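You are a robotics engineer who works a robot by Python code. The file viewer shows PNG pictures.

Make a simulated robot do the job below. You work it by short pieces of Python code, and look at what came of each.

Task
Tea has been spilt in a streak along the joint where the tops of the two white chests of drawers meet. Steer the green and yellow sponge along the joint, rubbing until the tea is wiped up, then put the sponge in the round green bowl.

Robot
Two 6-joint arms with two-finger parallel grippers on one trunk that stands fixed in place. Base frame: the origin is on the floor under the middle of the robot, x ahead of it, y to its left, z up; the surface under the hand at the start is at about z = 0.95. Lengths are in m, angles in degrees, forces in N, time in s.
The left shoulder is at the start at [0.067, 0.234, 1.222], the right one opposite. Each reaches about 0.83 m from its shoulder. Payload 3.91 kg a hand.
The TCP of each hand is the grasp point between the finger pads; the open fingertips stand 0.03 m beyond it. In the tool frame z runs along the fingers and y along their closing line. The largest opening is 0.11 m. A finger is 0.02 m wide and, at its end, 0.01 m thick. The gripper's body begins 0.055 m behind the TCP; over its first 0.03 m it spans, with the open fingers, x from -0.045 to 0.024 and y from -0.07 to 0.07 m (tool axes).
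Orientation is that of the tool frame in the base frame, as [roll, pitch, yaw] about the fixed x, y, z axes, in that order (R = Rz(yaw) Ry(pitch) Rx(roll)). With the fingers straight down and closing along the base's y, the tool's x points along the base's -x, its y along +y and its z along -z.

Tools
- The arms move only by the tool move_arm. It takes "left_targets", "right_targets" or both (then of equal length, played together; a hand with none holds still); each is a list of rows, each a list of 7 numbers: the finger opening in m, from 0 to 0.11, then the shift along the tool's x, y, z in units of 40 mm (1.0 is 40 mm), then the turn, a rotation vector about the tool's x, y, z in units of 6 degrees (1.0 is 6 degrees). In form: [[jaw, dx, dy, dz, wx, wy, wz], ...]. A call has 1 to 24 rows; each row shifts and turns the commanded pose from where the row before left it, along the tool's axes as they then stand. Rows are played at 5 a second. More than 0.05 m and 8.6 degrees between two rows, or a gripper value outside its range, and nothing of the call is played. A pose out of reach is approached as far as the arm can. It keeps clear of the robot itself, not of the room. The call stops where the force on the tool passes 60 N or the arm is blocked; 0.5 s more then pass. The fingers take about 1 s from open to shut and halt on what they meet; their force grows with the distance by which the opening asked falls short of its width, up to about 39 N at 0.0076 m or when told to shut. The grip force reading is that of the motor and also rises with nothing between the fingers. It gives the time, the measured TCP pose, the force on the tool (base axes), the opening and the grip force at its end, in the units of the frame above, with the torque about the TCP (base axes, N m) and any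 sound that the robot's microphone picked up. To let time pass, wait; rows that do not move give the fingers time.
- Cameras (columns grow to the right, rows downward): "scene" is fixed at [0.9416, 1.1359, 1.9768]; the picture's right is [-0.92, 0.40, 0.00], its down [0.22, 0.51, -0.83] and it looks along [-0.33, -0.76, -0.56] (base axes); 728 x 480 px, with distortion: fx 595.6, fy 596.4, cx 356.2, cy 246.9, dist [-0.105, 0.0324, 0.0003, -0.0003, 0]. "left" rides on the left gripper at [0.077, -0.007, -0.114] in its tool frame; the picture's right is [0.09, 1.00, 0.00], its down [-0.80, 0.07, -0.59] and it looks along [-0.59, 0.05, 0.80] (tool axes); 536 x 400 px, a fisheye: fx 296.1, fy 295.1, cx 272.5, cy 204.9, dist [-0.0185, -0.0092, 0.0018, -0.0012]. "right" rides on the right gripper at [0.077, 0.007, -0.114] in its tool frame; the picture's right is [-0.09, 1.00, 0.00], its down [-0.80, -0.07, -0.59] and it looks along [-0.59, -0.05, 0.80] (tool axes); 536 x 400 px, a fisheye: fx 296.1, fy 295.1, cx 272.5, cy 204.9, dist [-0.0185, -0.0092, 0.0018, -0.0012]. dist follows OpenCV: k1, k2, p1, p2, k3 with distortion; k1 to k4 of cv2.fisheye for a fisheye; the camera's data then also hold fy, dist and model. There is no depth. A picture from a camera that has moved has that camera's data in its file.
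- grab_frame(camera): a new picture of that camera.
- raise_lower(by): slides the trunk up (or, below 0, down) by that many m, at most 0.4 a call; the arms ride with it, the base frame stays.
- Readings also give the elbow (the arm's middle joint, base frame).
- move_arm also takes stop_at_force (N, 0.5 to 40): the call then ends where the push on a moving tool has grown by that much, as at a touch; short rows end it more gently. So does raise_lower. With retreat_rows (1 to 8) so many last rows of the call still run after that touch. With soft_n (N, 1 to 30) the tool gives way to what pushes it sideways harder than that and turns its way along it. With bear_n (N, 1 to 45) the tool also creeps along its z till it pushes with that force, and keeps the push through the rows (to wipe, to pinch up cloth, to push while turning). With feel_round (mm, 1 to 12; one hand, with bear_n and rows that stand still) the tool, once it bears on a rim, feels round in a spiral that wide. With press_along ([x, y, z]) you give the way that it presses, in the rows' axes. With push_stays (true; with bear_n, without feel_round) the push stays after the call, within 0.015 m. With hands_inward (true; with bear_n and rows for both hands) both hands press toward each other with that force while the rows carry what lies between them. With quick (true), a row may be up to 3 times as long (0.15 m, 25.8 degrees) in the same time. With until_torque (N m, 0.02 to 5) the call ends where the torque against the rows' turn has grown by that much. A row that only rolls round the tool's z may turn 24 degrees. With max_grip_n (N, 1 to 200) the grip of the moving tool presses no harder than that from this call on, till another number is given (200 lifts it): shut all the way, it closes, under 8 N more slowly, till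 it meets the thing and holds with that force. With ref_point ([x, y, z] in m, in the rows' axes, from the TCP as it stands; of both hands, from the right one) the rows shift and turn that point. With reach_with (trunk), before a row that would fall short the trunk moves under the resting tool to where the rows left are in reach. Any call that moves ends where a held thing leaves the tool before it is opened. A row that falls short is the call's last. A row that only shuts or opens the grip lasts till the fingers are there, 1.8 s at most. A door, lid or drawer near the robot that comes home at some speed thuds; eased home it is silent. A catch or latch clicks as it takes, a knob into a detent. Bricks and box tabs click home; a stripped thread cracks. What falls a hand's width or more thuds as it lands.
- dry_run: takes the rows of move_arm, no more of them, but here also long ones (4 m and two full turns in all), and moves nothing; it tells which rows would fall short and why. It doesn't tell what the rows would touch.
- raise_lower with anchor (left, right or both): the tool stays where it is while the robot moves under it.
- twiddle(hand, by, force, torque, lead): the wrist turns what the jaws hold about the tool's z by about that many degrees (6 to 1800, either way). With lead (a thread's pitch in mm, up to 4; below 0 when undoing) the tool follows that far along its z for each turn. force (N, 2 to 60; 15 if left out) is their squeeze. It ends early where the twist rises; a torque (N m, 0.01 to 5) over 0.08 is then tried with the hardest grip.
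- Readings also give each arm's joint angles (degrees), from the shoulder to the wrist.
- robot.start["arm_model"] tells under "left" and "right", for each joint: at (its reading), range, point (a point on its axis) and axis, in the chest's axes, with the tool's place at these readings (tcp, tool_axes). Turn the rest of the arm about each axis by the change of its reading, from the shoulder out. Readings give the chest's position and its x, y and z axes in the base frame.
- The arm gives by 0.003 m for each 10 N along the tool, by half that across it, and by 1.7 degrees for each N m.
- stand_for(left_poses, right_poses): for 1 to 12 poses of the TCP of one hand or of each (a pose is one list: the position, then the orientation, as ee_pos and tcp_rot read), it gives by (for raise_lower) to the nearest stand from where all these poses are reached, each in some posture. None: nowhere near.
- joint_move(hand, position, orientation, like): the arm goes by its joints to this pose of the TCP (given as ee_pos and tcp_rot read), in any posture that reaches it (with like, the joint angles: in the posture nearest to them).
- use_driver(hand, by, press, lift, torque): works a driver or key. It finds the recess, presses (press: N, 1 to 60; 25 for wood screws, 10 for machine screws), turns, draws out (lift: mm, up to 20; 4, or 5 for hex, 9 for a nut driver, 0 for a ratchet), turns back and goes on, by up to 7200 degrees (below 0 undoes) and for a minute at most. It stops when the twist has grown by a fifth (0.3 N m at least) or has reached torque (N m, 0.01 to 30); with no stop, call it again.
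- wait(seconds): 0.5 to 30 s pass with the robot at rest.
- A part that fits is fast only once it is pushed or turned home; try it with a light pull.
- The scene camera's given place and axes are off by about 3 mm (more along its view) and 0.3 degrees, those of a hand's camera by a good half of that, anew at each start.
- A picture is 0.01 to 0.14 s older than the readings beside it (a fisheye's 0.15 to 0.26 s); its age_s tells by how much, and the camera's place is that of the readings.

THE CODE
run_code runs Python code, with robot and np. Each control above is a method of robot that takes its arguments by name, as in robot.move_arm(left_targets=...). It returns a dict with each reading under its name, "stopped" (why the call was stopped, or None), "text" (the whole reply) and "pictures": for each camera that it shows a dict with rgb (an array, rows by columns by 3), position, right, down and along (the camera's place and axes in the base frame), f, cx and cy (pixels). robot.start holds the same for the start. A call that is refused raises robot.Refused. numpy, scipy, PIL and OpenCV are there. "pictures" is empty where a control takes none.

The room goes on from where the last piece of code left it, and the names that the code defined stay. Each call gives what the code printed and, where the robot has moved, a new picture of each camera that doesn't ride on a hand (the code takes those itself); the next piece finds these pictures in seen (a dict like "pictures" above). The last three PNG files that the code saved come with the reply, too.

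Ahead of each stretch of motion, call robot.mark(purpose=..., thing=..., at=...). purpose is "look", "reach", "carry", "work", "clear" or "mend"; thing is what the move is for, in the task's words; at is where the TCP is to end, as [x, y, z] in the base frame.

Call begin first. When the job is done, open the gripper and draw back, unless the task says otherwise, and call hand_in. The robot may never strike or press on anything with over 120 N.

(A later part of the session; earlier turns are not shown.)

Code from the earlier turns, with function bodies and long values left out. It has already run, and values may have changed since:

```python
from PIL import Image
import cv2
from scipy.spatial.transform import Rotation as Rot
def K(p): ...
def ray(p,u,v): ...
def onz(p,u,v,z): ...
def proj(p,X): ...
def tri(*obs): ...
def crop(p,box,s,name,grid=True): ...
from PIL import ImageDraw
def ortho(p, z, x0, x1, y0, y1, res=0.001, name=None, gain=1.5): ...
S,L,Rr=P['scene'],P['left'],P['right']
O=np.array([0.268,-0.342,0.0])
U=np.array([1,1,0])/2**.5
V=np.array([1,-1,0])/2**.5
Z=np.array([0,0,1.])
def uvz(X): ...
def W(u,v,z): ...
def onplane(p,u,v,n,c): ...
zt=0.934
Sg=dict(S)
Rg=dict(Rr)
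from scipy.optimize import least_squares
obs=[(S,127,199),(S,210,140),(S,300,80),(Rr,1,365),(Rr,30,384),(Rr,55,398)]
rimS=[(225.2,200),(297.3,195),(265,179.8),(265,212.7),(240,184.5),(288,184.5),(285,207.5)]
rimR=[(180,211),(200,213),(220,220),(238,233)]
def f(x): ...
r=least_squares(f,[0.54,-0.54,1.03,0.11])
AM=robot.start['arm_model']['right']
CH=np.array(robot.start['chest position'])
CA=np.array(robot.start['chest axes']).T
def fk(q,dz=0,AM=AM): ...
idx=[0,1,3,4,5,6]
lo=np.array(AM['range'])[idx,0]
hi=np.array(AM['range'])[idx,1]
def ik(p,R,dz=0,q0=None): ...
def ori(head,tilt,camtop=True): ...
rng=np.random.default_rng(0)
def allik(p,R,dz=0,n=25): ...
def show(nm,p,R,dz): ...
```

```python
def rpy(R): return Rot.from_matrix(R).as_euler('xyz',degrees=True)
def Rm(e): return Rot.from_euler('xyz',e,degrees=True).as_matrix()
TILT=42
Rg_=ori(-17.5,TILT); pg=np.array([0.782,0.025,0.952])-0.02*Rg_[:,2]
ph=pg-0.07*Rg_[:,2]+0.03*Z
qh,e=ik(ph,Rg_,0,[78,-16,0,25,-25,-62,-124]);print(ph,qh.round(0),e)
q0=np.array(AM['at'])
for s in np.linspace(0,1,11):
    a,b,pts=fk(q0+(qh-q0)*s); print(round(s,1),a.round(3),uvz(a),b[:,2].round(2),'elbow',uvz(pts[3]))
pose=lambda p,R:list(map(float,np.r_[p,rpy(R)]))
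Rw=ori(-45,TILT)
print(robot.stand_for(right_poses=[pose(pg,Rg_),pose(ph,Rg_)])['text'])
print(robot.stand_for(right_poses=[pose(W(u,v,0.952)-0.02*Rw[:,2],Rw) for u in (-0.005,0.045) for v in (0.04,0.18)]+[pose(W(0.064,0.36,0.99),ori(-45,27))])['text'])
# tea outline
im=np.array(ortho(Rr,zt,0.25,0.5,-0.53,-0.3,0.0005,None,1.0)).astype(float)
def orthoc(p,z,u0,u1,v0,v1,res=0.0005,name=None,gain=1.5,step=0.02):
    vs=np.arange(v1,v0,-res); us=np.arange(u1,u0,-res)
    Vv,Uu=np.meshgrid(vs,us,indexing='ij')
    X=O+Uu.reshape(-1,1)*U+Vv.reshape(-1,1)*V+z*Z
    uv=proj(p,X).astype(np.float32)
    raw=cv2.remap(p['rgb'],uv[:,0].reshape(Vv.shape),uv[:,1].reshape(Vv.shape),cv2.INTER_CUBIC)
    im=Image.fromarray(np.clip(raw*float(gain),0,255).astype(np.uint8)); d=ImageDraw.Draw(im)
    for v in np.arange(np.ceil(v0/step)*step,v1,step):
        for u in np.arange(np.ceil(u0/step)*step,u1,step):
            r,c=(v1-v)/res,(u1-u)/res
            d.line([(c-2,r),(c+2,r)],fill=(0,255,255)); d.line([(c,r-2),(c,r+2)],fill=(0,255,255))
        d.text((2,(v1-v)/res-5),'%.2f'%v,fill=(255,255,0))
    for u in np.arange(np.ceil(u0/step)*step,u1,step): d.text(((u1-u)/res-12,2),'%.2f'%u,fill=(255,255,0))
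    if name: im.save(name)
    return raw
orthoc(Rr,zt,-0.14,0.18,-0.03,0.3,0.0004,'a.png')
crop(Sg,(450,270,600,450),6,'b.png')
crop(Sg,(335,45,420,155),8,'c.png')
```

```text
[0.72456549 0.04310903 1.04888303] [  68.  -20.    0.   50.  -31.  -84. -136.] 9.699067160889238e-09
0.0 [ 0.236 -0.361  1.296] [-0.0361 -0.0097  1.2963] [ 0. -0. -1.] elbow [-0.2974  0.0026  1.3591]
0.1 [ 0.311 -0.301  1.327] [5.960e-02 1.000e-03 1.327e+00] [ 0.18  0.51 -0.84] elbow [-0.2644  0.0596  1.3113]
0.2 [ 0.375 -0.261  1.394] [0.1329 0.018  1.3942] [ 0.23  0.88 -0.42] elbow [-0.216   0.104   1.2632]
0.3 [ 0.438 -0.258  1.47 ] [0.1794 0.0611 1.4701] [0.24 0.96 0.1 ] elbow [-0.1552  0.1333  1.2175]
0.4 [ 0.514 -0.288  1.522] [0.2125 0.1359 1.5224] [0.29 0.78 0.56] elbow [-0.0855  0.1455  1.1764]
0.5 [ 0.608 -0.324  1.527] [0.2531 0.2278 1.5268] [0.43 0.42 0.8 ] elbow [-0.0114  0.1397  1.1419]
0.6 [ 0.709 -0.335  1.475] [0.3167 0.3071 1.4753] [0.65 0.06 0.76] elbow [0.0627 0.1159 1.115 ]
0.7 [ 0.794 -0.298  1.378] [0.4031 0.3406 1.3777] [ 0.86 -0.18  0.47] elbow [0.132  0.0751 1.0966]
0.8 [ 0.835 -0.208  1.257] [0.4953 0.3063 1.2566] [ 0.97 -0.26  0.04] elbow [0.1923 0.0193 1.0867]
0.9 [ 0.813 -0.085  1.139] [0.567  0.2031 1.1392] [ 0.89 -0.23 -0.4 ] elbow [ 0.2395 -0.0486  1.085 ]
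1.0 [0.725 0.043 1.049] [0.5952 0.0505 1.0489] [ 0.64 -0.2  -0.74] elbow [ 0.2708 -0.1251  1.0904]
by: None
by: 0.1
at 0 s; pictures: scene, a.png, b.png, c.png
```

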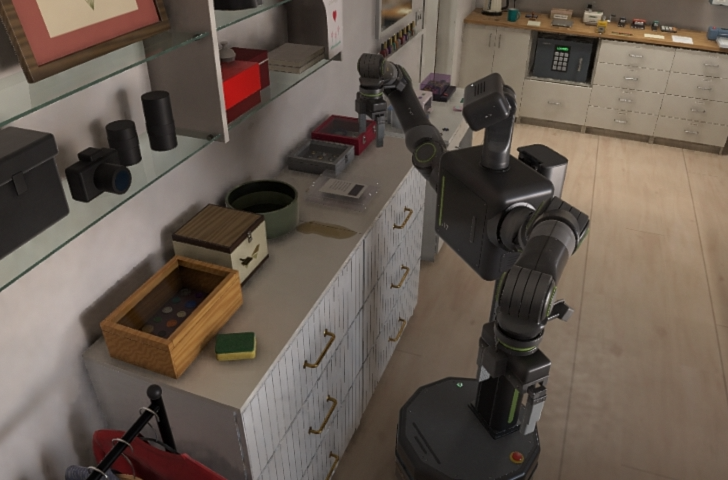

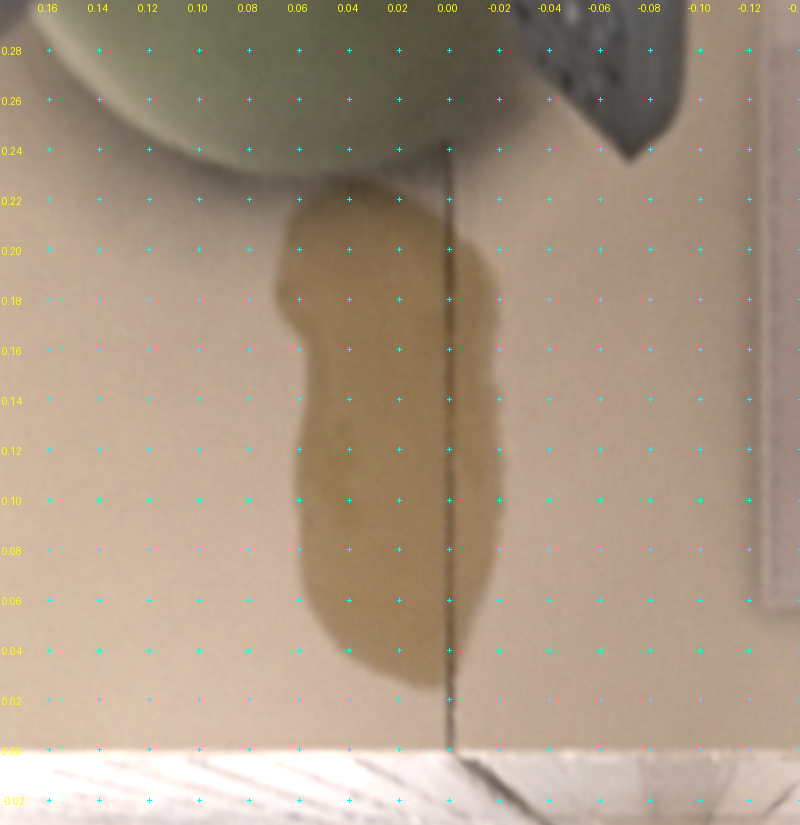

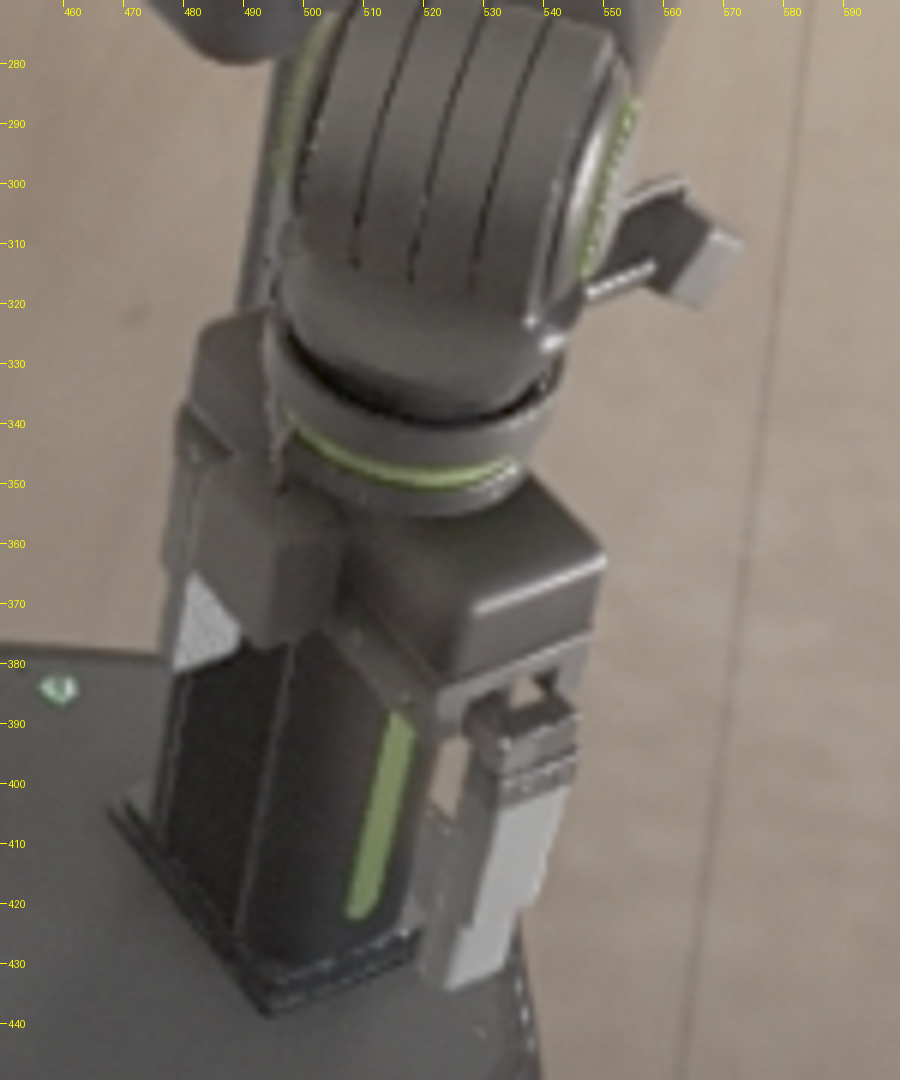

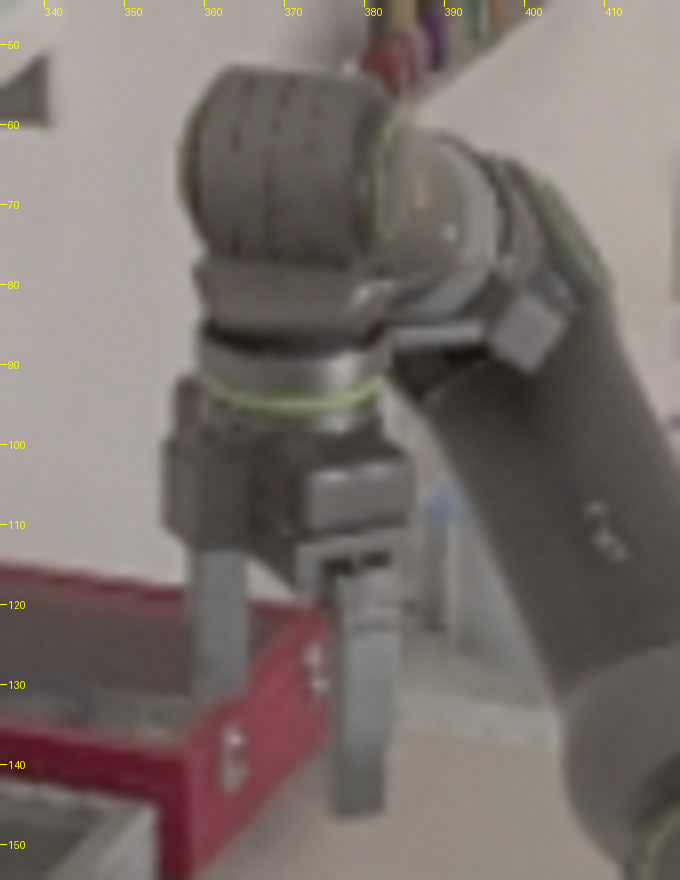

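```python
G=np.array([0.782,0.025,0.952])
for head in (-17.5,-10,0):
  for tilt in (35,40,45,50,55,60):
    R=ori(head,tilt);p=G-0.02*R[:,2]
    print(head,tilt,[robot.stand_for(right_poses=[pose(x,R)])['text'] for x in (p,p+0.08*Z,p-0.07*R[:,2]+0.03*Z)])
for tilt in (15,20,25,30,35,40):
    R=ori(-17.5,tilt);p=G-0.02*R[:,2]
    print('left',tilt,robot.stand_for(left_poses=[pose(p,R)])['text'])
def row(p0,R0,p1,R1,jaw):
    return [float(jaw)]+list(map(float,R0.T@(p1-p0)/0.04))+list(map(float,np.degrees(Rot.from_matrix(R0.T@R1).as_rotvec())/6))
p0=np.array(robot.start['right_ee_pos']);R0=Rm(robot.start['right_tcp_rot'])
print(robot.dry_run(right_targets=[row(p0,R0,pg,Rg_,0.11)])['text'])
```

```text
-17.5 35 ['by: None', 'by: None', 'by: None']
-17.5 40 ['by: None', 'by: None', 'by: 0.0']
-17.5 45 ['by: None', 'by: None', 'by: -0.1']
-17.5 50 ['by: None', 'by: None', 'by: -0.1']
-17.5 55 ['by: None', 'by: None', 'by: -0.2']
-17.5 60 ['by: -0.1', 'by: -0.1', 'by: -0.2']
-10 35 ['by: None', 'by: None', 'by: 0.0']
-10 40 ['by: None', 'by: None', 'by: 0.0']
-10 45 ['by: None', 'by: None', 'by: 0.0']
-10 50 ['by: -0.1', 'by: 0.0', 'by: -0.1']
-10 55 ['by: -0.1', 'by: 0.0', 'by: -0.2']
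-10 60 ['by: -0.1', 'by: -0.1', 'by: -0.2']
0 35 ['by: None', 'by: None', 'by: 0.0']
0 40 ['by: None', 'by: None', 'by: 0.0']
0 45 ['by: -0.1', 'by: 0.0', 'by: 0.0']
0 50 ['by: -0.1', 'by: 0.0', 'by: -0.1']
0 55 ['by: -0.1', 'by: 0.0', 'by: -0.1']
0 60 ['by: -0.1', 'by: -0.1', 'by: -0.2']
left 15 by: None
left 20 by: None
left 25 by: None
left 30 by: None
left 35 by: None
left 40 by: None
right hand would fall short: row 1 (row 1: joint 2 at its end (1 is at the shoulder); short by 0.676 m and 150.0 degrees; another posture of the arm reaches the last pose; with reach_with the robot looks for a place from which the rows are in reach)
at 0 s; pictures: scene
```

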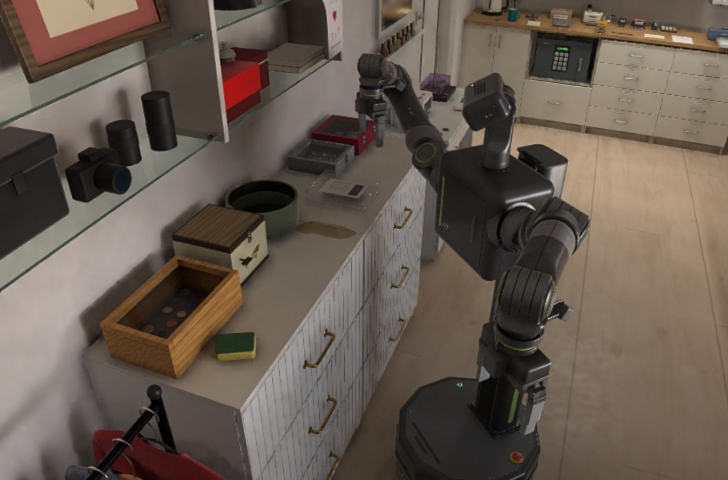

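```python
import time
from math import comb
ph=pg+np.array([-0.035,-0.005,0.085])
qh,e=ik(ph,Rg_,0,[78,-16,0,25,-25,-62,-124]);print(ph,qh.round(0),e)
def bez(C,s): n=len(C)-1; return sum(comb(n,i)*s**i*(1-s)**(n-i)*C[i] for i in range(n+1))
def boxd(p,a,b): return np.linalg.norm(np.maximum(0,np.maximum(a-p,p-b)))
N=16
def ctrl(x):
    C=np.zeros((3,7));C[:,idx]=x.reshape(3,6);return [q0,*C,qh]
def cost(x):
    C=ctrl(x);Q=[bez(C,s) for s in np.linspace(0,1,N+1)];F=[fk(q) for q in Q];r=[]
    for i in range(N):
        r+=list((F[i+1][0]-F[i][0])/0.025)+list(np.degrees(Rot.from_matrix(F[i][1].T@F[i+1][1]).as_rotvec())/8.6)+list((Q[i+1]-Q[i])/14)
    for q,(p,R,pts) in zip(Q,F):
        el=pts[3];e_=np.array([(el-O)@U,(el-O)@V,el[2]])
        r.append(100*max(0,0.14-boxd(e_,np.array([-1,0,0]),np.array([1,1,0.96]))))
        r.append(100*max(0,(p-O)@V-0.11))
        for w in (pts[5],(pts[5]+el)/2,p): r.append(100*max(0,0.11-boxd(w,np.array([-.1,-.16,.9]),np.array([.18,.16,1.32]))))
        r+=list(np.maximum(0,q[idx]-(hi-6))+np.maximum(0,(lo+6)-q[idx]))[:4]
    return np.array(r)
t=time.time()
x0=np.array([(q0+(qh-q0)*s)[idx] for s in (.25,.5,.75)]).ravel()
sol=least_squares(cost,x0,x_scale=30,max_nfev=30);print(time.time()-t,sol.cost)
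C=ctrl(sol.x);prev=None;Ltot=Atot=0
for s in np.linspace(0,1,17):
    q=bez(C,s);a,b,pts=fk(q)
    if prev: Ltot+=np.linalg.norm(a-prev[0]);Atot+=np.degrees(Rot.from_matrix(prev[1].T@b).magnitude())
    prev=(a,b);print(q.round(0),a.round(3),'v',uvz(a)[1],b[:,2].round(2),'elbow',uvz(pts[3]).round(2),'wrist',pts[5].round(2))
print(Ltot,Atot)
```

```text
[0.73423678 0.02402423 1.0518629 ] [  68.  -18.    0.   51.  -29.  -84. -138.] 1.3149249938524103e-11
1.7714226245880127 93.2050917408598
[  51.  114.    0.  127.  -38.  113. -130.] [ 0.236 -0.361  1.296] v -0.0097 [ 0. -0. -1.] elbow [-0.3   0.    1.36] wrist [ 0.23 -0.36  1.49]
[  52.   94.    0.  123.  -42.  112. -118.] [ 0.293 -0.338  1.277] v 0.0148 [ 0.    0.25 -0.97] elbow [-0.24  0.08  1.28] wrist [ 0.29 -0.39  1.46]
[  54.   77.    0.  116.  -47.  112. -111.] [ 0.351 -0.309  1.271] v 0.0354 [-0.02  0.47 -0.88] elbow [-0.17  0.13  1.22] wrist [ 0.36 -0.4   1.44]
[  56.   63.    0.  107.  -53.  110. -106.] [ 0.411 -0.277  1.272] v 0.0553 [-0.05  0.66 -0.75] elbow [-0.1   0.14  1.18] wrist [ 0.42 -0.4   1.41]
[  57.   51.    0.   98.  -60.  107. -105.] [ 0.472 -0.244  1.275] v 0.0746 [-0.07  0.8  -0.59] elbow [-0.04  0.14  1.15] wrist [ 0.49 -0.4   1.39]
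[  59.   41.    0.   87.  -65.  103. -105.] [ 0.532 -0.208  1.274] v 0.0916 [-0.08  0.9  -0.42] elbow [0.02 0.13 1.13] wrist [ 0.55 -0.38  1.35]
[  61.   33.    0.   77.  -69.   97. -107.] [ 0.59  -0.167  1.269] v 0.104 [-0.06  0.97 -0.25] elbow [0.07 0.11 1.11] wrist [ 0.6  -0.35  1.32]
[  63.   25.    0.   66.  -72.   88. -110.] [ 0.645 -0.122  1.259] v 0.1104 [-0.01  1.   -0.08] elbow [0.11 0.09 1.1 ] wrist [ 0.65 -0.31  1.27]
[  64.   18.    0.   57.  -74.   78. -113.] [ 0.694 -0.073  1.246] v 0.1114 [0.09 0.99 0.08] elbow [0.15 0.07 1.1 ] wrist [ 0.68 -0.26  1.23]
[  65.   11.    0.   49.  -73.   65. -117.] [ 0.739 -0.026  1.232] v 0.1091 [0.24 0.95 0.21] elbow [0.18 0.04 1.1 ] wrist [ 0.69 -0.21  1.19]
[  67.    4.    0.   43.  -71.   49. -121.] [0.778 0.016 1.217] v 0.1071 [0.42 0.86 0.3 ] elbow [0.21 0.01 1.1 ] wrist [ 0.7  -0.15  1.16]
[  67.   -2.    0.   38.  -67.   32. -124.] [0.81  0.047 1.197] v 0.1081 [0.63 0.71 0.32] elbow [ 0.23 -0.02  1.09] wrist [ 0.69 -0.09  1.14]
[  68.   -7.    0.   35.  -61.   12. -127.] [0.833 0.064 1.171] v 0.112 [0.82 0.51 0.25] elbow [ 0.24 -0.05  1.09] wrist [ 0.68 -0.03  1.12]
[  68.  -12.    0.   35.  -54.  -10. -130.] [0.84  0.068 1.137] v 0.115 [0.96 0.28 0.07] elbow [ 0.26 -0.08  1.09] wrist [0.66 0.01 1.12]
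[  68.  -16.    0.   38.  -46.  -34. -133.] [0.826 0.06  1.099] v 0.1104 [ 0.98  0.06 -0.19] elbow [ 0.26 -0.1   1.09] wrist [0.64 0.05 1.13]
[  68.  -18.    0.   43.  -37.  -58. -135.] [0.789 0.046 1.066] v 0.0944 [ 0.87 -0.11 -0.49] elbow [ 0.27 -0.11  1.09] wrist [0.62 0.07 1.16]
[  68.  -18.    0.   51.  -29.  -84. -138.] [0.734 0.024 1.052] v 0.0709 [ 0.64 -0.2  -0.74] elbow [ 0.27 -0.11  1.09] wrist [0.61 0.06 1.19]
0.9525039715127636 247.66550517401149
at 0 s; pictures: none, as the robot has not moved
```

```python
def huv(p): return np.array([(p-O)@U,(p-O)@V,p[2]])
OBS={'top':([-0.8,0,0],[0.79,0.5,zt]),'wood':([0.45,0.185,zt],[0.765,0.4,1.05]),'cream':([0.228,0.222,zt],[0.42,0.42,1.085]),
     'shelf':([-0.6,0.235,1.36],[1.3,0.5,2.2]),'bowl':([-0.05,0.22,zt],[0.18,0.45,1.04]),'clear':([-0.33,0.045,zt],[-0.12,0.31,0.99])}
HP=np.array([[0,.065,.03],[0,-.065,.03],[0.1,0,-.114],[-.045,.07,-.055],[-.045,-.07,-.055],[.024,.07,-.055],[.024,-.07,-.055]])
def clear(p,R): return min(boxd(huv(p+R@h),np.array(a),np.array(b)) for h in HP for a,b in OBS.values())
def segs(qm,n=8): return [q0+(qm-q0)*s for s in np.linspace(0,1,n+1)]+[qm+(qh-qm)*s for s in np.linspace(0,1,n+1)[1:]]
def cost2(x):
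    qm=np.zeros(7);qm[idx]=x;Q=segs(qm);F=[fk(q) for q in Q]
    Lp=sum(np.linalg.norm(F[i+1][0]-F[i][0]) for i in range(len(F)-1))
    La=sum(Rot.from_matrix(F[i][1].T@F[i+1][1]).magnitude() for i in range(len(F)-1))
    r=[Lp*10,La*1.5]
    for q,(p,R,pts) in zip(Q,F):
        el=pts[3]
        r.append(100*max(0,0.14-boxd(huv(el),np.array([-1,0,0]),np.array([1,1,0.96]))))
        r.append(100*max(0,0.08-clear(p,R)))
        for w in (pts[5],(pts[5]+el)/2,p): r.append(100*max(0,0.11-boxd(w,np.array([-.1,-.16,.9]),np.array([.18,.16,1.32]))))
    return np.array(r)
res={}
for nm,rg,st in [('late',(35,110),[60,20,60,-70,70,-110]),('early',(-100,-30),[30,0,100,-40,-40,-130]),('early2',(-100,-30),[20,20,130,-100,-40,-130]),('mid',(30,110),[20,20,120,-100,60,-130])]:
    l=lo+6;h=hi-6;l[4],h[4]=rg
    s=least_squares(cost2,st,bounds=(l,h),x_scale=30,max_nfev=60)
    qm=np.zeros(7);qm[idx]=s.x;res[nm]=qm;print(nm,qm.round(0),s.cost,s.fun[0]/10,np.degrees(s.fun[1]/1.5))
    for q in segs(qm,5):
        a,b,pts=fk(q);print('   ',a.round(3),'v',uvz(a)[1],'clr %.3f'%clear(a,b),b[:,2].round(2),'elbow',uvz(pts[3]).round(2))
```

```text
late [  67.   -5.    0.   69.  -63.   35. -151.] 101.03591987562733 1.1230754790130393 290.3580127043328
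    [ 0.236 -0.361  1.296] v -0.0097 clr 0.164 [ 0. -0. -1.] elbow [-0.3   0.    1.36]
    [ 0.343 -0.305  1.321] v 0.0267 clr 0.115 [ 0.16  0.57 -0.81] elbow [-0.23  0.1   1.27]
    [ 0.439 -0.246  1.368] v 0.053 clr 0.085 [ 0.12  0.93 -0.34] elbow [-0.12  0.14  1.19]
    [ 0.533 -0.181  1.408] v 0.0733 clr 0.080 [0.05 0.98 0.17] elbow [0.02 0.13 1.13]
    [ 0.617 -0.082  1.419] v 0.0627 clr 0.091 [0.08 0.83 0.55] elbow [0.14 0.07 1.1 ]
    [0.657 0.074 1.401] v -0.0188 clr 0.164 [0.22 0.69 0.69] elbow [ 0.24 -0.04  1.09]
    [0.728 0.051 1.385] v 0.0475 clr 0.111 [0.57 0.45 0.69] elbow [ 0.24 -0.06  1.09]
    [0.785 0.03  1.326] v 0.1024 clr 0.069 [0.86 0.22 0.46] elbow [ 0.25 -0.07  1.09]
    [0.81  0.019 1.237] v 0.1284 clr 0.126 [1.   0.03 0.07] elbow [ 0.26 -0.08  1.09]
    [0.793 0.018 1.138] v 0.1171 clr 0.072 [ 0.92 -0.11 -0.37] elbow [ 0.26 -0.1   1.09]
    [0.734 0.024 1.052] v 0.0709 clr 0.066 [ 0.64 -0.2  -0.74] elbow [ 0.27 -0.11  1.09]
early [  68.  -17.    0.   84.  -85.  -33. -149.] 96.70276763497259 1.091257412715279 300.36567735331516
    [ 0.236 -0.361  1.296] v -0.0097 clr 0.164 [ 0. -0. -1.] elbow [-0.3   0.    1.36]
    [ 0.368 -0.27   1.335] v 0.0197 clr 0.121 [ 0.29  0.68 -0.68] elbow [-0.22  0.1   1.27]
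    [ 0.463 -0.205  1.431] v 0.0413 clr 0.100 [0.28 0.96 0.05] elbow [-0.09  0.15  1.18]
    [ 0.548 -0.18   1.505] v 0.0834 clr 0.084 [0.25 0.69 0.68] elbow [0.05 0.12 1.12]
    [ 0.626 -0.139  1.51 ] v 0.1101 clr 0.081 [0.41 0.17 0.9 ] elbow [0.18 0.03 1.09]
    [ 0.656 -0.036  1.457] v 0.0579 clr 0.142 [ 0.67 -0.23  0.7 ] elbow [ 0.26 -0.11  1.09]
    [ 0.709 -0.032  1.392] v 0.0927 clr 0.094 [ 0.84 -0.27  0.47] elbow [ 0.27 -0.11  1.09]
    [ 0.749 -0.022  1.312] v 0.1135 clr 0.076 [ 0.94 -0.29  0.17] elbow [ 0.27 -0.11  1.09]
    [ 0.768 -0.008  1.223] v 0.1169 clr 0.152 [ 0.95 -0.27 -0.15] elbow [ 0.27 -0.11  1.09]
    [0.763 0.008 1.134] v 0.1021 clr 0.075 [ 0.85 -0.24 -0.47] elbow [ 0.27 -0.11  1.09]
    [0.734 0.024 1.052] v 0.0709 clr 0.066 [ 0.64 -0.2  -0.74] elbow [ 0.27 -0.11  1.09]
early2 [  68.  -17.    0.   84.  -85.  -33. -149.] 96.7027678662072 1.0912660790645274 300.35941235501724
    [ 0.236 -0.361  1.296] v -0.0097 clr 0.164 [ 0. -0. -1.] elbow [-0.3   0.    1.36]
    [ 0.368 -0.27   1.335] v 0.0198 clr 0.121 [ 0.29  0.68 -0.68] elbow [-0.22  0.1   1.27]
    [ 0.463 -0.205  1.431] v 0.0413 clr 0.100 [0.28 0.96 0.05] elbow [-0.09  0.15  1.18]
    [ 0.548 -0.18   1.505] v 0.0834 clr 0.084 [0.25 0.69 0.68] elbow [0.05 0.12 1.12]
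    [ 0.627 -0.139  1.51 ] v 0.1101 clr 0.081 [0.41 0.17 0.9 ] elbow [0.18 0.03 1.09]
    [ 0.656 -0.036  1.457] v 0.0579 clr 0.142 [ 0.67 -0.23  0.7 ] elbow [ 0.26 -0.11  1.09]
    [ 0.709 -0.032  1.392] v 0.0927 clr 0.094 [ 0.84 -0.27  0.47] elbow [ 0.27 -0.11  1.09]
    [ 0.749 -0.022  1.312] v 0.1135 clr 0.076 [ 0.94 -0.29  0.17] elbow [ 0.27 -0.11  1.09]
    [ 0.768 -0.008  1.223] v 0.1169 clr 0.152 [ 0.95 -0.27 -0.15] elbow [ 0.27 -0.11  1.09]
    [0.763 0.008 1.134] v 0.1021 clr 0.075 [ 0.85 -0.24 -0.47] elbow [ 0.27 -0.11  1.09]
    [0.734 0.024 1.052] v 0.0709 clr 0.066 [ 0.64 -0.2  -0.74] elbow [ 0.27 -0.11  1.09]
mid [  16.  -17.    0.  124. -147.   30. -117.] 244.68290648786075 0.8575164270510831 287.04503253468727
    [ 0.236 -0.361  1.296] v -0.0097 clr 0.164 [ 0. -0. -1.] elbow [-0.3   0.    1.36]
    [ 0.364 -0.311  1.233] v 0.046 clr 0.136 [ 0.22  0.35 -0.91] elbow [-0.23  0.1   1.25]
    [ 0.457 -0.229  1.19 ] v 0.0538 clr 0.141 [ 0.38  0.69 -0.61] elbow [-0.15  0.12  1.11]
    [ 0.515 -0.153  1.177] v 0.0416 clr 0.114 [ 0.53  0.83 -0.17] elbow [-0.06  0.06  0.98]
    [ 0.547 -0.11   1.18 ] v 0.033 clr 0.136 [0.7  0.67 0.24] elbow [ 0.02 -0.06  0.9 ]
    [ 0.554 -0.101  1.184] v 0.0322 clr 0.155 [0.85 0.28 0.45] elbow [ 0.09 -0.21  0.9 ]
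    [ 0.6   -0.093  1.234] v 0.0582 clr 0.154 [0.74 0.12 0.67] elbow [ 0.13 -0.18  0.92]
    [ 0.665 -0.099  1.238] v 0.1087 clr 0.120 [ 0.79 -0.15  0.6 ] elbow [ 0.17 -0.15  0.95]
    [ 0.734 -0.083  1.192] v 0.1461 clr 0.097 [ 0.92 -0.31  0.25] elbow [ 0.21 -0.13  0.99]
    [ 0.766 -0.036  1.118] v 0.1353 clr 0.055 [ 0.92 -0.3  -0.27] elbow [ 0.24 -0.12  1.04]
    [0.734 0.024 1.052] v 0.0709 clr 0.066 [ 0.64 -0.2  -0.74] elbow [ 0.27 -0.11  1.09]
at 0 s; pictures: none, as the robot has not moved
```

```python
ph=pg+np.array([-0.05,-0.012,0.10])
qh,e=ik(ph,Rg_,0,[78,-16,0,25,-25,-62,-124]);print(ph,qh.round(0),e)
def path3(x,n1=10,n2=6):
    C=np.zeros((3,7));C[:,idx]=x.reshape(3,6);C=[q0,*C]
    return [bez(C,s) for s in np.linspace(0,1,n1+1)]+[C[-1]+(qh-C[-1])*s for s in np.linspace(0,1,n2+1)[1:]],C
def cost3(x):
    Q,_=path3(x);F=[fk(q) for q in Q];r=[]
    for i in range(len(Q)-1):
        r+=list((F[i+1][0]-F[i][0])/0.02)+list(np.degrees(Rot.from_matrix(F[i][1].T@F[i+1][1]).as_rotvec())/8.6)+list((Q[i+1]-Q[i])/25)
    for q,(p,R,pts) in zip(Q,F):
        el=pts[3]
        r.append(300*max(0,0.14-boxd(huv(el),np.array([-1,0,0]),np.array([1,1,0.95]))))
        r.append(300*max(0,0.075-clear(p,R)))
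        for w in (pts[5],(pts[5]+el)/2,p): r.append(100*max(0,0.11-boxd(w,np.array([-.1,-.16,.9]),np.array([.18,.16,1.32]))))
        r.append(max(0,-14-q[1]) if q is not Q[-1] else 0)
    return np.array(r)
qm=np.array([60,-2,0,55,-67,30,-124.])
x0=np.array([(q0+(qm-q0)*s)[idx] for s in (1/3,2/3,1)]).ravel()
l=np.tile(lo,3);h=np.tile(hi,3);l[16]=28
sol=least_squares(cost3,x0,bounds=(l,h),x_scale=30,max_nfev=60)
Q,C=path3(sol.x)
for q in Q:
    a,b,pts=fk(q);print(q.round(0),a.round(3),'v',uvz(a)[1],'clr %.3f'%clear(a,b),b[:,2].round(2),'elbow',uvz(pts[3]).round(2))
qm=C[-1]
def resample(poses,n=None,dl=0.045,da=8.0):
    d=[max(np.linalg.norm(b[0]-a[0])/dl,np.degrees(Rot.from_matrix(a[1].T@b[1]).magnitude())/da) for a,b in zip(poses,poses[1:])]
    c=np.r_[0,np.cumsum(d)]; n=n or int(np.ceil(c[-1]))
    return [poses[int(np.argmin(abs(c-t)))] for t in np.linspace(0,c[-1],n+1)]
def rows(poses,jaw): 
    j=np.broadcast_to(jaw,len(poses)-1)
    return [row(*a,*b,k) for a,b,k in zip(poses,poses[1:],j)]
off=p0-fk(q0)[0]
dense=[(lambda F:(F[0]+off,Rot.from_matrix(F[1]).as_matrix()))(fk(bez(C,s))) for s in np.linspace(0,1,800)]
ps=resample(dense);ps[0]=(p0,R0);leg1=rows(ps,0.11);print(len(leg1))
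print(robot.dry_run(right_targets=leg1)['text'])
```

```text
[0.71923678 0.01702423 1.0668629 ] [  66.  -19.    0.   58.  -30.  -89. -141.] 1.3940210789523938e-11
[  51.  114.    0.  127.  -38.  113. -130.] [ 0.236 -0.361  1.296] v -0.0097 clr 0.164 [ 0. -0. -1.] elbow [-0.3   0.    1.36]
[  54.   95.    0.  124.  -40.  112. -119.] [ 0.283 -0.334  1.284] v 0.0048 clr 0.146 [ 0.02  0.24 -0.97] elbow [-0.25  0.08  1.29]
[  56.   79.    0.  120.  -45.  111. -113.] [ 0.331 -0.3    1.278] v 0.0149 clr 0.140 [ 0.    0.44 -0.9 ] elbow [-0.18  0.12  1.24]
[  58.   65.    0.  115.  -51.  109. -110.] [ 0.378 -0.263  1.277] v 0.0219 clr 0.141 [-0.03  0.6  -0.8 ] elbow [-0.11  0.14  1.19]
[  59.   52.    0.  109.  -59.  107. -110.] [ 0.426 -0.223  1.277] v 0.0278 clr 0.146 [-0.05  0.72 -0.69] elbow [-0.04  0.14  1.16]
[  60.   42.    0.  102.  -66.  105. -113.] [ 0.474 -0.184  1.276] v 0.0336 clr 0.154 [-0.07  0.82 -0.56] elbow [0.02 0.13 1.13]
[  60.   33.    0.   94.  -72.  101. -119.] [ 0.522 -0.144  1.271] v 0.0393 clr 0.153 [-0.09  0.9  -0.43] elbow [0.06 0.11 1.11]
[  61.   25.    0.   84.  -76.   97. -127.] [ 0.568 -0.104  1.263] v 0.0437 clr 0.139 [-0.1   0.95 -0.29] elbow [0.11 0.09 1.1 ]
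[  62.   18.    0.   73.  -78.   90. -137.] [ 0.613 -0.061  1.252] v 0.0454 clr 0.131 [-0.1   0.99 -0.13] elbow [0.14 0.07 1.09]
[  64.   12.    0.   60.  -76.   83. -148.] [ 0.655 -0.018  1.241] v 0.0448 clr 0.128 [-0.07  1.    0.05] elbow [0.17 0.04 1.09]
[  67.    6.    0.   46.  -69.   73. -161.] [0.699 0.025 1.23 ] v 0.0454 clr 0.128 [0.02 0.97 0.25] elbow [0.2  0.02 1.1 ]
[  66.    2.    0.   48.  -62.   46. -158.] [0.754 0.034 1.271] v 0.0777 clr 0.099 [0.37 0.81 0.47] elbow [ 0.21 -0.    1.09]
[  66.   -2.    0.   50.  -56.   19. -154.] [0.801 0.02  1.281] v 0.1206 clr 0.074 [0.68 0.53 0.51] elbow [ 0.23 -0.02  1.09]
[  66.   -6.    0.   52.  -49.   -8. -151.] [8.290e-01 1.000e-03 1.254e+00] v 0.1548 clr 0.074 [0.91 0.23 0.35] elbow [ 0.24 -0.05  1.08]
[  66.  -10.    0.   54.  -43.  -35. -148.] [ 0.829 -0.01   1.197] v 0.1619 clr 0.112 [ 1.   -0.01  0.02] elbow [ 0.25 -0.07  1.08]
[  66.  -15.    0.   56.  -36.  -62. -144.] [ 0.792 -0.004  1.127] v 0.1315 clr 0.065 [ 0.91 -0.15 -0.39] elbow [ 0.26 -0.09  1.08]
[  66.  -19.    0.   58.  -30.  -89. -141.] [0.719 0.017 1.067] v 0.0652 clr 0.072 [ 0.64 -0.2  -0.74] elbow [ 0.26 -0.12  1.08]
15
every row is in reach
at 0 s; pictures: scene
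```

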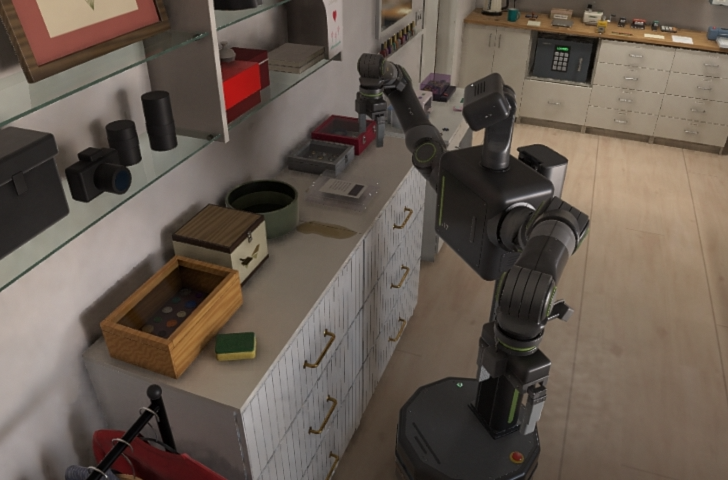

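```python
ph=pg+np.array([-0.035,0.0,0.10])
qh,e=ik(ph,Rg_,0,[78,-16,0,25,-25,-62,-124]);print(ph,qh.round(0),e)
def path3(x,n1=14,n2=8):
    C=np.zeros((3,7));C[:,idx]=x.reshape(3,6);C=[q0,*C]
    return [bez(C,s) for s in np.linspace(0,1,n1+1)]+[C[-1]+(qh-C[-1])*s for s in np.linspace(0,1,n2+1)[1:]],C
qm=np.array([66,-2,0,40,-67,30,-124.])
x0=np.array([(q0+(qm-q0)*s)[idx] for s in (1/3,2/3,1)]).ravel()
l=np.tile(lo,3);h=np.tile(hi,3);l[16]=28;h[16]=36;l[14]=36
sol=least_squares(cost3,x0,bounds=(l,h),x_scale=30,max_nfev=60)
Q,C=path3(sol.x)
for q in Q:
    a,b,pts=fk(q);print(q.round(0),a.round(3),'v',uvz(a)[1],'clr %.3f'%clear(a,b),b[:,2].round(2),'elbow',uvz(pts[3]).round(2))
qm=C[-1]
dense=[(lambda F:(F[0]+off,Rot.from_matrix(F[1]).as_matrix()))(fk(bez(C,s))) for s in np.linspace(0,1,800)]
ps=resample(dense);ps[0]=(p0,R0);leg1=rows(ps,0.11);print(len(leg1))
print(robot.dry_run(right_targets=leg1)['text'],robot.stand_for(right_poses=[pose(ph,Rg_)])['text'])
```

```text
[0.73423678 0.02902423 1.0668629 ] [  70.  -18.    0.   50.  -28.  -86. -137.] 4.18534274896554e-09
[  51.  114.    0.  127.  -38.  113. -130.] [ 0.236 -0.361  1.296] v -0.0097 clr 0.164 [ 0. -0. -1.] elbow [-0.3   0.    1.36]
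[  55.  102.    0.  125.  -37.  109. -121.] [ 0.265 -0.332  1.298] v -0.0087 clr 0.158 [ 0.06  0.22 -0.97] elbow [-0.27  0.05  1.32]
[  59.   91.    0.  122.  -39.  106. -114.] [ 0.295 -0.304  1.305] v -0.0083 clr 0.154 [ 0.08  0.4  -0.91] elbow [-0.23  0.09  1.28]
[  61.   80.    0.  120.  -42.  102. -109.] [ 0.325 -0.274  1.315] v -0.0083 clr 0.153 [ 0.08  0.56 -0.83] elbow [-0.18  0.12  1.25]
[  63.   70.    0.  117.  -47.   99. -105.] [ 0.355 -0.242  1.327] v -0.0088 clr 0.153 [ 0.07  0.69 -0.72] elbow [-0.12  0.14  1.23]
[  65.   61.    0.  114.  -52.   95. -103.] [ 0.387 -0.21   1.339] v -0.0098 clr 0.155 [ 0.05  0.79 -0.61] elbow [-0.07  0.15  1.21]
[  65.   52.    0.  111.  -59.   91. -102.] [ 0.418 -0.176  1.352] v -0.0111 clr 0.159 [ 0.04  0.88 -0.48] elbow [-0.02  0.15  1.18]
[  66.   43.    0.  108.  -65.   87. -102.] [ 0.45  -0.142  1.364] v -0.0126 clr 0.165 [ 0.03  0.94 -0.34] elbow [0.03 0.14 1.16]
[  66.   35.    0.  104.  -71.   82. -104.] [ 0.482 -0.107  1.374] v -0.0146 clr 0.173 [ 0.03  0.98 -0.2 ] elbow [0.07 0.12 1.14]
[  66.   27.    0.  100.  -76.   76. -107.] [ 0.513 -0.073  1.384] v -0.0172 clr 0.182 [ 0.03  1.   -0.04] elbow [0.11 0.1  1.13]
[  66.   20.    0.   96.  -80.   69. -112.] [ 0.542 -0.038  1.393] v -0.021 clr 0.183 [0.04 0.99 0.11] elbow [0.14 0.07 1.11]
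[  66.   12.    0.   91.  -83.   61. -118.] [ 0.569 -0.004  1.402] v -0.0261 clr 0.181 [0.07 0.96 0.28] elbow [0.17 0.04 1.1 ]
[  66.    5.    0.   86.  -84.   51. -125.] [0.595 0.03  1.41 ] v -0.0322 clr 0.183 [0.11 0.89 0.43] elbow [0.2  0.01 1.09]
[  66.   -2.    0.   80.  -82.   40. -134.] [0.619 0.063 1.416] v -0.0381 clr 0.186 [0.18 0.8  0.58] elbow [ 0.23 -0.02  1.09]
[  67.   -9.    0.   74.  -77.   28. -144.] [0.645 0.097 1.417] v -0.0435 clr 0.194 [0.29 0.67 0.68] elbow [ 0.25 -0.06  1.09]
[  67.  -10.    0.   71.  -71.   14. -143.] [0.686 0.077 1.415] v -0.0005 clr 0.157 [0.48 0.5  0.72] elbow [ 0.25 -0.07  1.09]
[  68.  -12.    0.   68.  -65.   -0. -142.] [0.727 0.057 1.396] v 0.0422 clr 0.127 [0.67 0.33 0.67] elbow [ 0.25 -0.07  1.09]
[  68.  -13.    0.   65.  -59.  -15. -142.] [0.763 0.04  1.359] v 0.0793 clr 0.094 [0.83 0.18 0.52] elbow [ 0.26 -0.08  1.09]
[  68.  -14.    0.   62.  -53.  -29. -141.] [0.788 0.028 1.308] v 0.1061 clr 0.073 [0.95 0.05 0.31] elbow [ 0.26 -0.09  1.09]
[  69.  -15.    0.   59.  -47.  -43. -140.] [0.8   0.022 1.248] v 0.1189 clr 0.123 [ 1.   -0.05  0.04] elbow [ 0.26 -0.09  1.1 ]
[  69.  -16.    0.   56.  -40.  -57. -139.] [0.795 0.021 1.183] v 0.1162 clr 0.122 [ 0.96 -0.12 -0.25] elbow [ 0.27 -0.1   1.1 ]
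[  70.  -17.    0.   53.  -34.  -71. -138.] [0.773 0.024 1.121] v 0.0983 clr 0.060 [ 0.84 -0.17 -0.52] elbow [ 0.27 -0.11  1.1 ]
[  70.  -18.    0.   50.  -28.  -86. -137.] [0.734 0.029 1.067] v 0.0673 clr 0.070 [ 0.64 -0.2  -0.74] elbow [ 0.27 -0.11  1.1 ]
18
every row is in reach by: 0.0
at 0 s; pictures: scene
```

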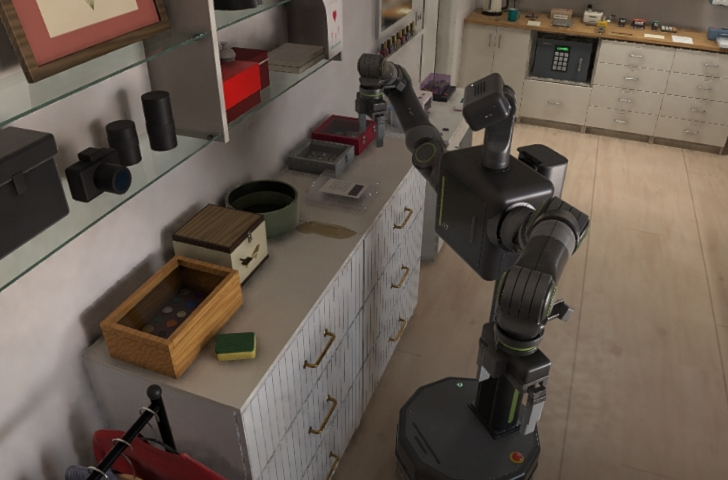

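```python
def clear1(p,R,k): return min(boxd(huv(p+R@h),np.array(OBS[k][0]),np.array(OBS[k][1])) for h in HP)
def cost3(x):
    Q,_=path3(x);F=[fk(q) for q in Q];r=[]
    for i in range(len(Q)-1):
        r+=list((F[i+1][0]-F[i][0])/0.015)+list(np.degrees(Rot.from_matrix(F[i][1].T@F[i+1][1]).as_rotvec())/8.6)+list((Q[i+1]-Q[i])/20)
    for q,(p,R,pts) in zip(Q,F):
        el=pts[3]
        r.append(100*max(0,0.125-boxd(huv(el),np.array([-1,0,0]),np.array([1,1,0.94]))))
        r.append(200*max(0,0.05-clear(p,R)));r.append(200*max(0,0.08-clear1(p,R,'shelf')))
        for w in (pts[5],(pts[5]+el)/2,p): r.append(100*max(0,0.11-boxd(w,np.array([-.1,-.16,.9]),np.array([.18,.16,1.32]))))
    return np.array(r)
l[13]=-12
sol=least_squares(cost3,x0,bounds=(l,h),x_scale=30,max_nfev=60)
Q,C=path3(sol.x)
for q in Q:
    a,b,pts=fk(q);print(q.round(0),a.round(3),'v',uvz(a)[1],'clr %.3f'%clear(a,b),b[:,2].round(2),'elbow',uvz(pts[3]).round(2),'wr',uvz(pts[5]).round(2))
qm=C[-1]
dense=[(lambda F:(F[0]+off,Rot.from_matrix(F[1]).as_matrix()))(fk(bez(C,s))) for s in np.linspace(0,1,800)]
ps=resample(dense);ps[0]=(p0,R0);leg1=rows(ps,0.11);print(len(leg1))
print(robot.dry_run(right_targets=leg1)['text'])
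```

```text
[  51.  114.    0.  127.  -38.  113. -130.] [ 0.236 -0.361  1.296] v -0.0097 clr 0.164 [ 0. -0. -1.] elbow [-0.3   0.    1.36] wr [-0.04 -0.01  1.49]
[  53.   98.    0.  123.  -38.  112. -121.] [ 0.275 -0.339  1.286] v 0.0023 clr 0.148 [-0.01  0.23 -0.97] elbow [-0.26  0.07  1.3 ] wr [-0.02  0.03  1.47]
[  55.   84.    0.  119.  -40.  111. -114.] [ 0.313 -0.314  1.284] v 0.0118 clr 0.140 [-0.05  0.42 -0.9 ] elbow [-0.2   0.11  1.25] wr [0.   0.08 1.46]
[  56.   72.    0.  113.  -42.  109. -109.] [ 0.352 -0.288  1.288] v 0.0207 clr 0.138 [-0.1   0.59 -0.8 ] elbow [-0.15  0.14  1.21] wr [0.03 0.11 1.44]
[  57.   62.    0.  107.  -45.  108. -106.] [ 0.391 -0.261  1.293] v 0.0297 clr 0.140 [-0.15  0.72 -0.68] elbow [-0.09  0.15  1.18] wr [0.07 0.15 1.42]
[  59.   53.    0.  100.  -49.  106. -105.] [ 0.43  -0.235  1.299] v 0.0388 clr 0.144 [-0.2   0.82 -0.54] elbow [-0.04  0.14  1.15] wr [0.11 0.18 1.4 ]
[  59.   44.    0.   94.  -52.  103. -105.] [ 0.47  -0.207  1.302] v 0.0475 clr 0.130 [-0.24  0.89 -0.39] elbow [0.   0.14 1.13] wr [0.15 0.2  1.38]
[  60.   37.    0.   87.  -54.   99. -107.] [ 0.51  -0.178  1.303] v 0.055 clr 0.111 [-0.25  0.94 -0.23] elbow [0.04 0.12 1.12] wr [0.2  0.22 1.35]
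[  60.   31.    0.   80.  -56.   94. -110.] [ 0.548 -0.147  1.303] v 0.0607 clr 0.096 [-0.24  0.97 -0.06] elbow [0.08 0.11 1.1 ] wr [0.24 0.22 1.31]
[  61.   25.    0.   74.  -57.   87. -114.] [ 0.585 -0.116  1.301] v 0.0644 clr 0.085 [-0.21  0.97  0.11] elbow [0.1  0.09 1.09] wr [0.28 0.22 1.28]
[  61.   19.    0.   69.  -57.   79. -119.] [ 0.62  -0.084  1.299] v 0.0666 clr 0.081 [-0.14  0.95  0.28] elbow [0.13 0.07 1.08] wr [0.32 0.21 1.25]
[  60.   13.    0.   64.  -54.   70. -126.] [ 0.653 -0.053  1.299] v 0.0681 clr 0.084 [-0.04  0.89  0.45] elbow [0.16 0.04 1.07] wr [0.36 0.19 1.21]
[  60.    7.    0.   61.  -50.   58. -133.] [ 0.685 -0.025  1.299] v 0.0703 clr 0.094 [0.11 0.79 0.6 ] elbow [0.18 0.02 1.06] wr [0.4  0.16 1.18]
[  59.    0.    0.   59.  -44.   44. -141.] [0.715 0.002 1.295] v 0.0727 clr 0.115 [0.3  0.65 0.7 ] elbow [ 0.2  -0.02  1.05] wr [0.43 0.12 1.16]
[  59.   -7.    0.   59.  -34.   28. -150.] [0.741 0.031 1.282] v 0.0703 clr 0.112 [0.52 0.48 0.71] elbow [ 0.22 -0.05  1.05] wr [0.46 0.07 1.15]
[  60.   -8.    0.   57.  -33.   14. -149.] [0.774 0.034 1.266] v 0.092 clr 0.102 [0.7  0.41 0.58] elbow [ 0.23 -0.06  1.05] wr [0.47 0.05 1.16]
[  62.   -9.    0.   56.  -33.   -0. -147.] [0.799 0.035 1.242] v 0.1091 clr 0.117 [0.85 0.34 0.42] elbow [ 0.23 -0.07  1.06] wr [0.48 0.04 1.16]
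[  63.  -11.    0.   55.  -32.  -15. -146.] [0.815 0.035 1.213] v 0.1202 clr 0.107 [0.94 0.25 0.22] elbow [ 0.24 -0.07  1.07] wr [0.49 0.03 1.17]
[  64.  -12.    0.   54.  -31.  -29. -144.] [0.82  0.034 1.18 ] v 0.1243 clr 0.087 [0.99 0.16 0.01] elbow [ 0.25 -0.08  1.07] wr [0.5  0.01 1.18]
[  66.  -14.    0.   53.  -30.  -43. -142.] [0.814 0.033 1.147] v 0.1208 clr 0.080 [ 0.98  0.07 -0.21] elbow [ 0.25 -0.09  1.08] wr [ 0.51 -0.    1.19]
[  67.  -15.    0.   52.  -30.  -57. -141.] [0.797 0.032 1.115] v 0.1097 clr 0.046 [ 0.91 -0.02 -0.41] elbow [ 0.26 -0.1   1.09] wr [ 0.52 -0.02  1.19]
[  69.  -17.    0.   51.  -29.  -71. -139.] [0.77  0.031 1.088] v 0.0916 clr 0.041 [ 0.8  -0.11 -0.6 ] elbow [ 0.27 -0.1   1.09] wr [ 0.53 -0.03  1.2 ]
[  70.  -18.    0.   50.  -28.  -86. -137.] [0.734 0.029 1.067] v 0.0673 clr 0.070 [ 0.64 -0.2  -0.74] elbow [ 0.27 -0.11  1.1 ] wr [ 0.53 -0.05  1.21]
21
every row is in reach
at 0 s; pictures: scene
```

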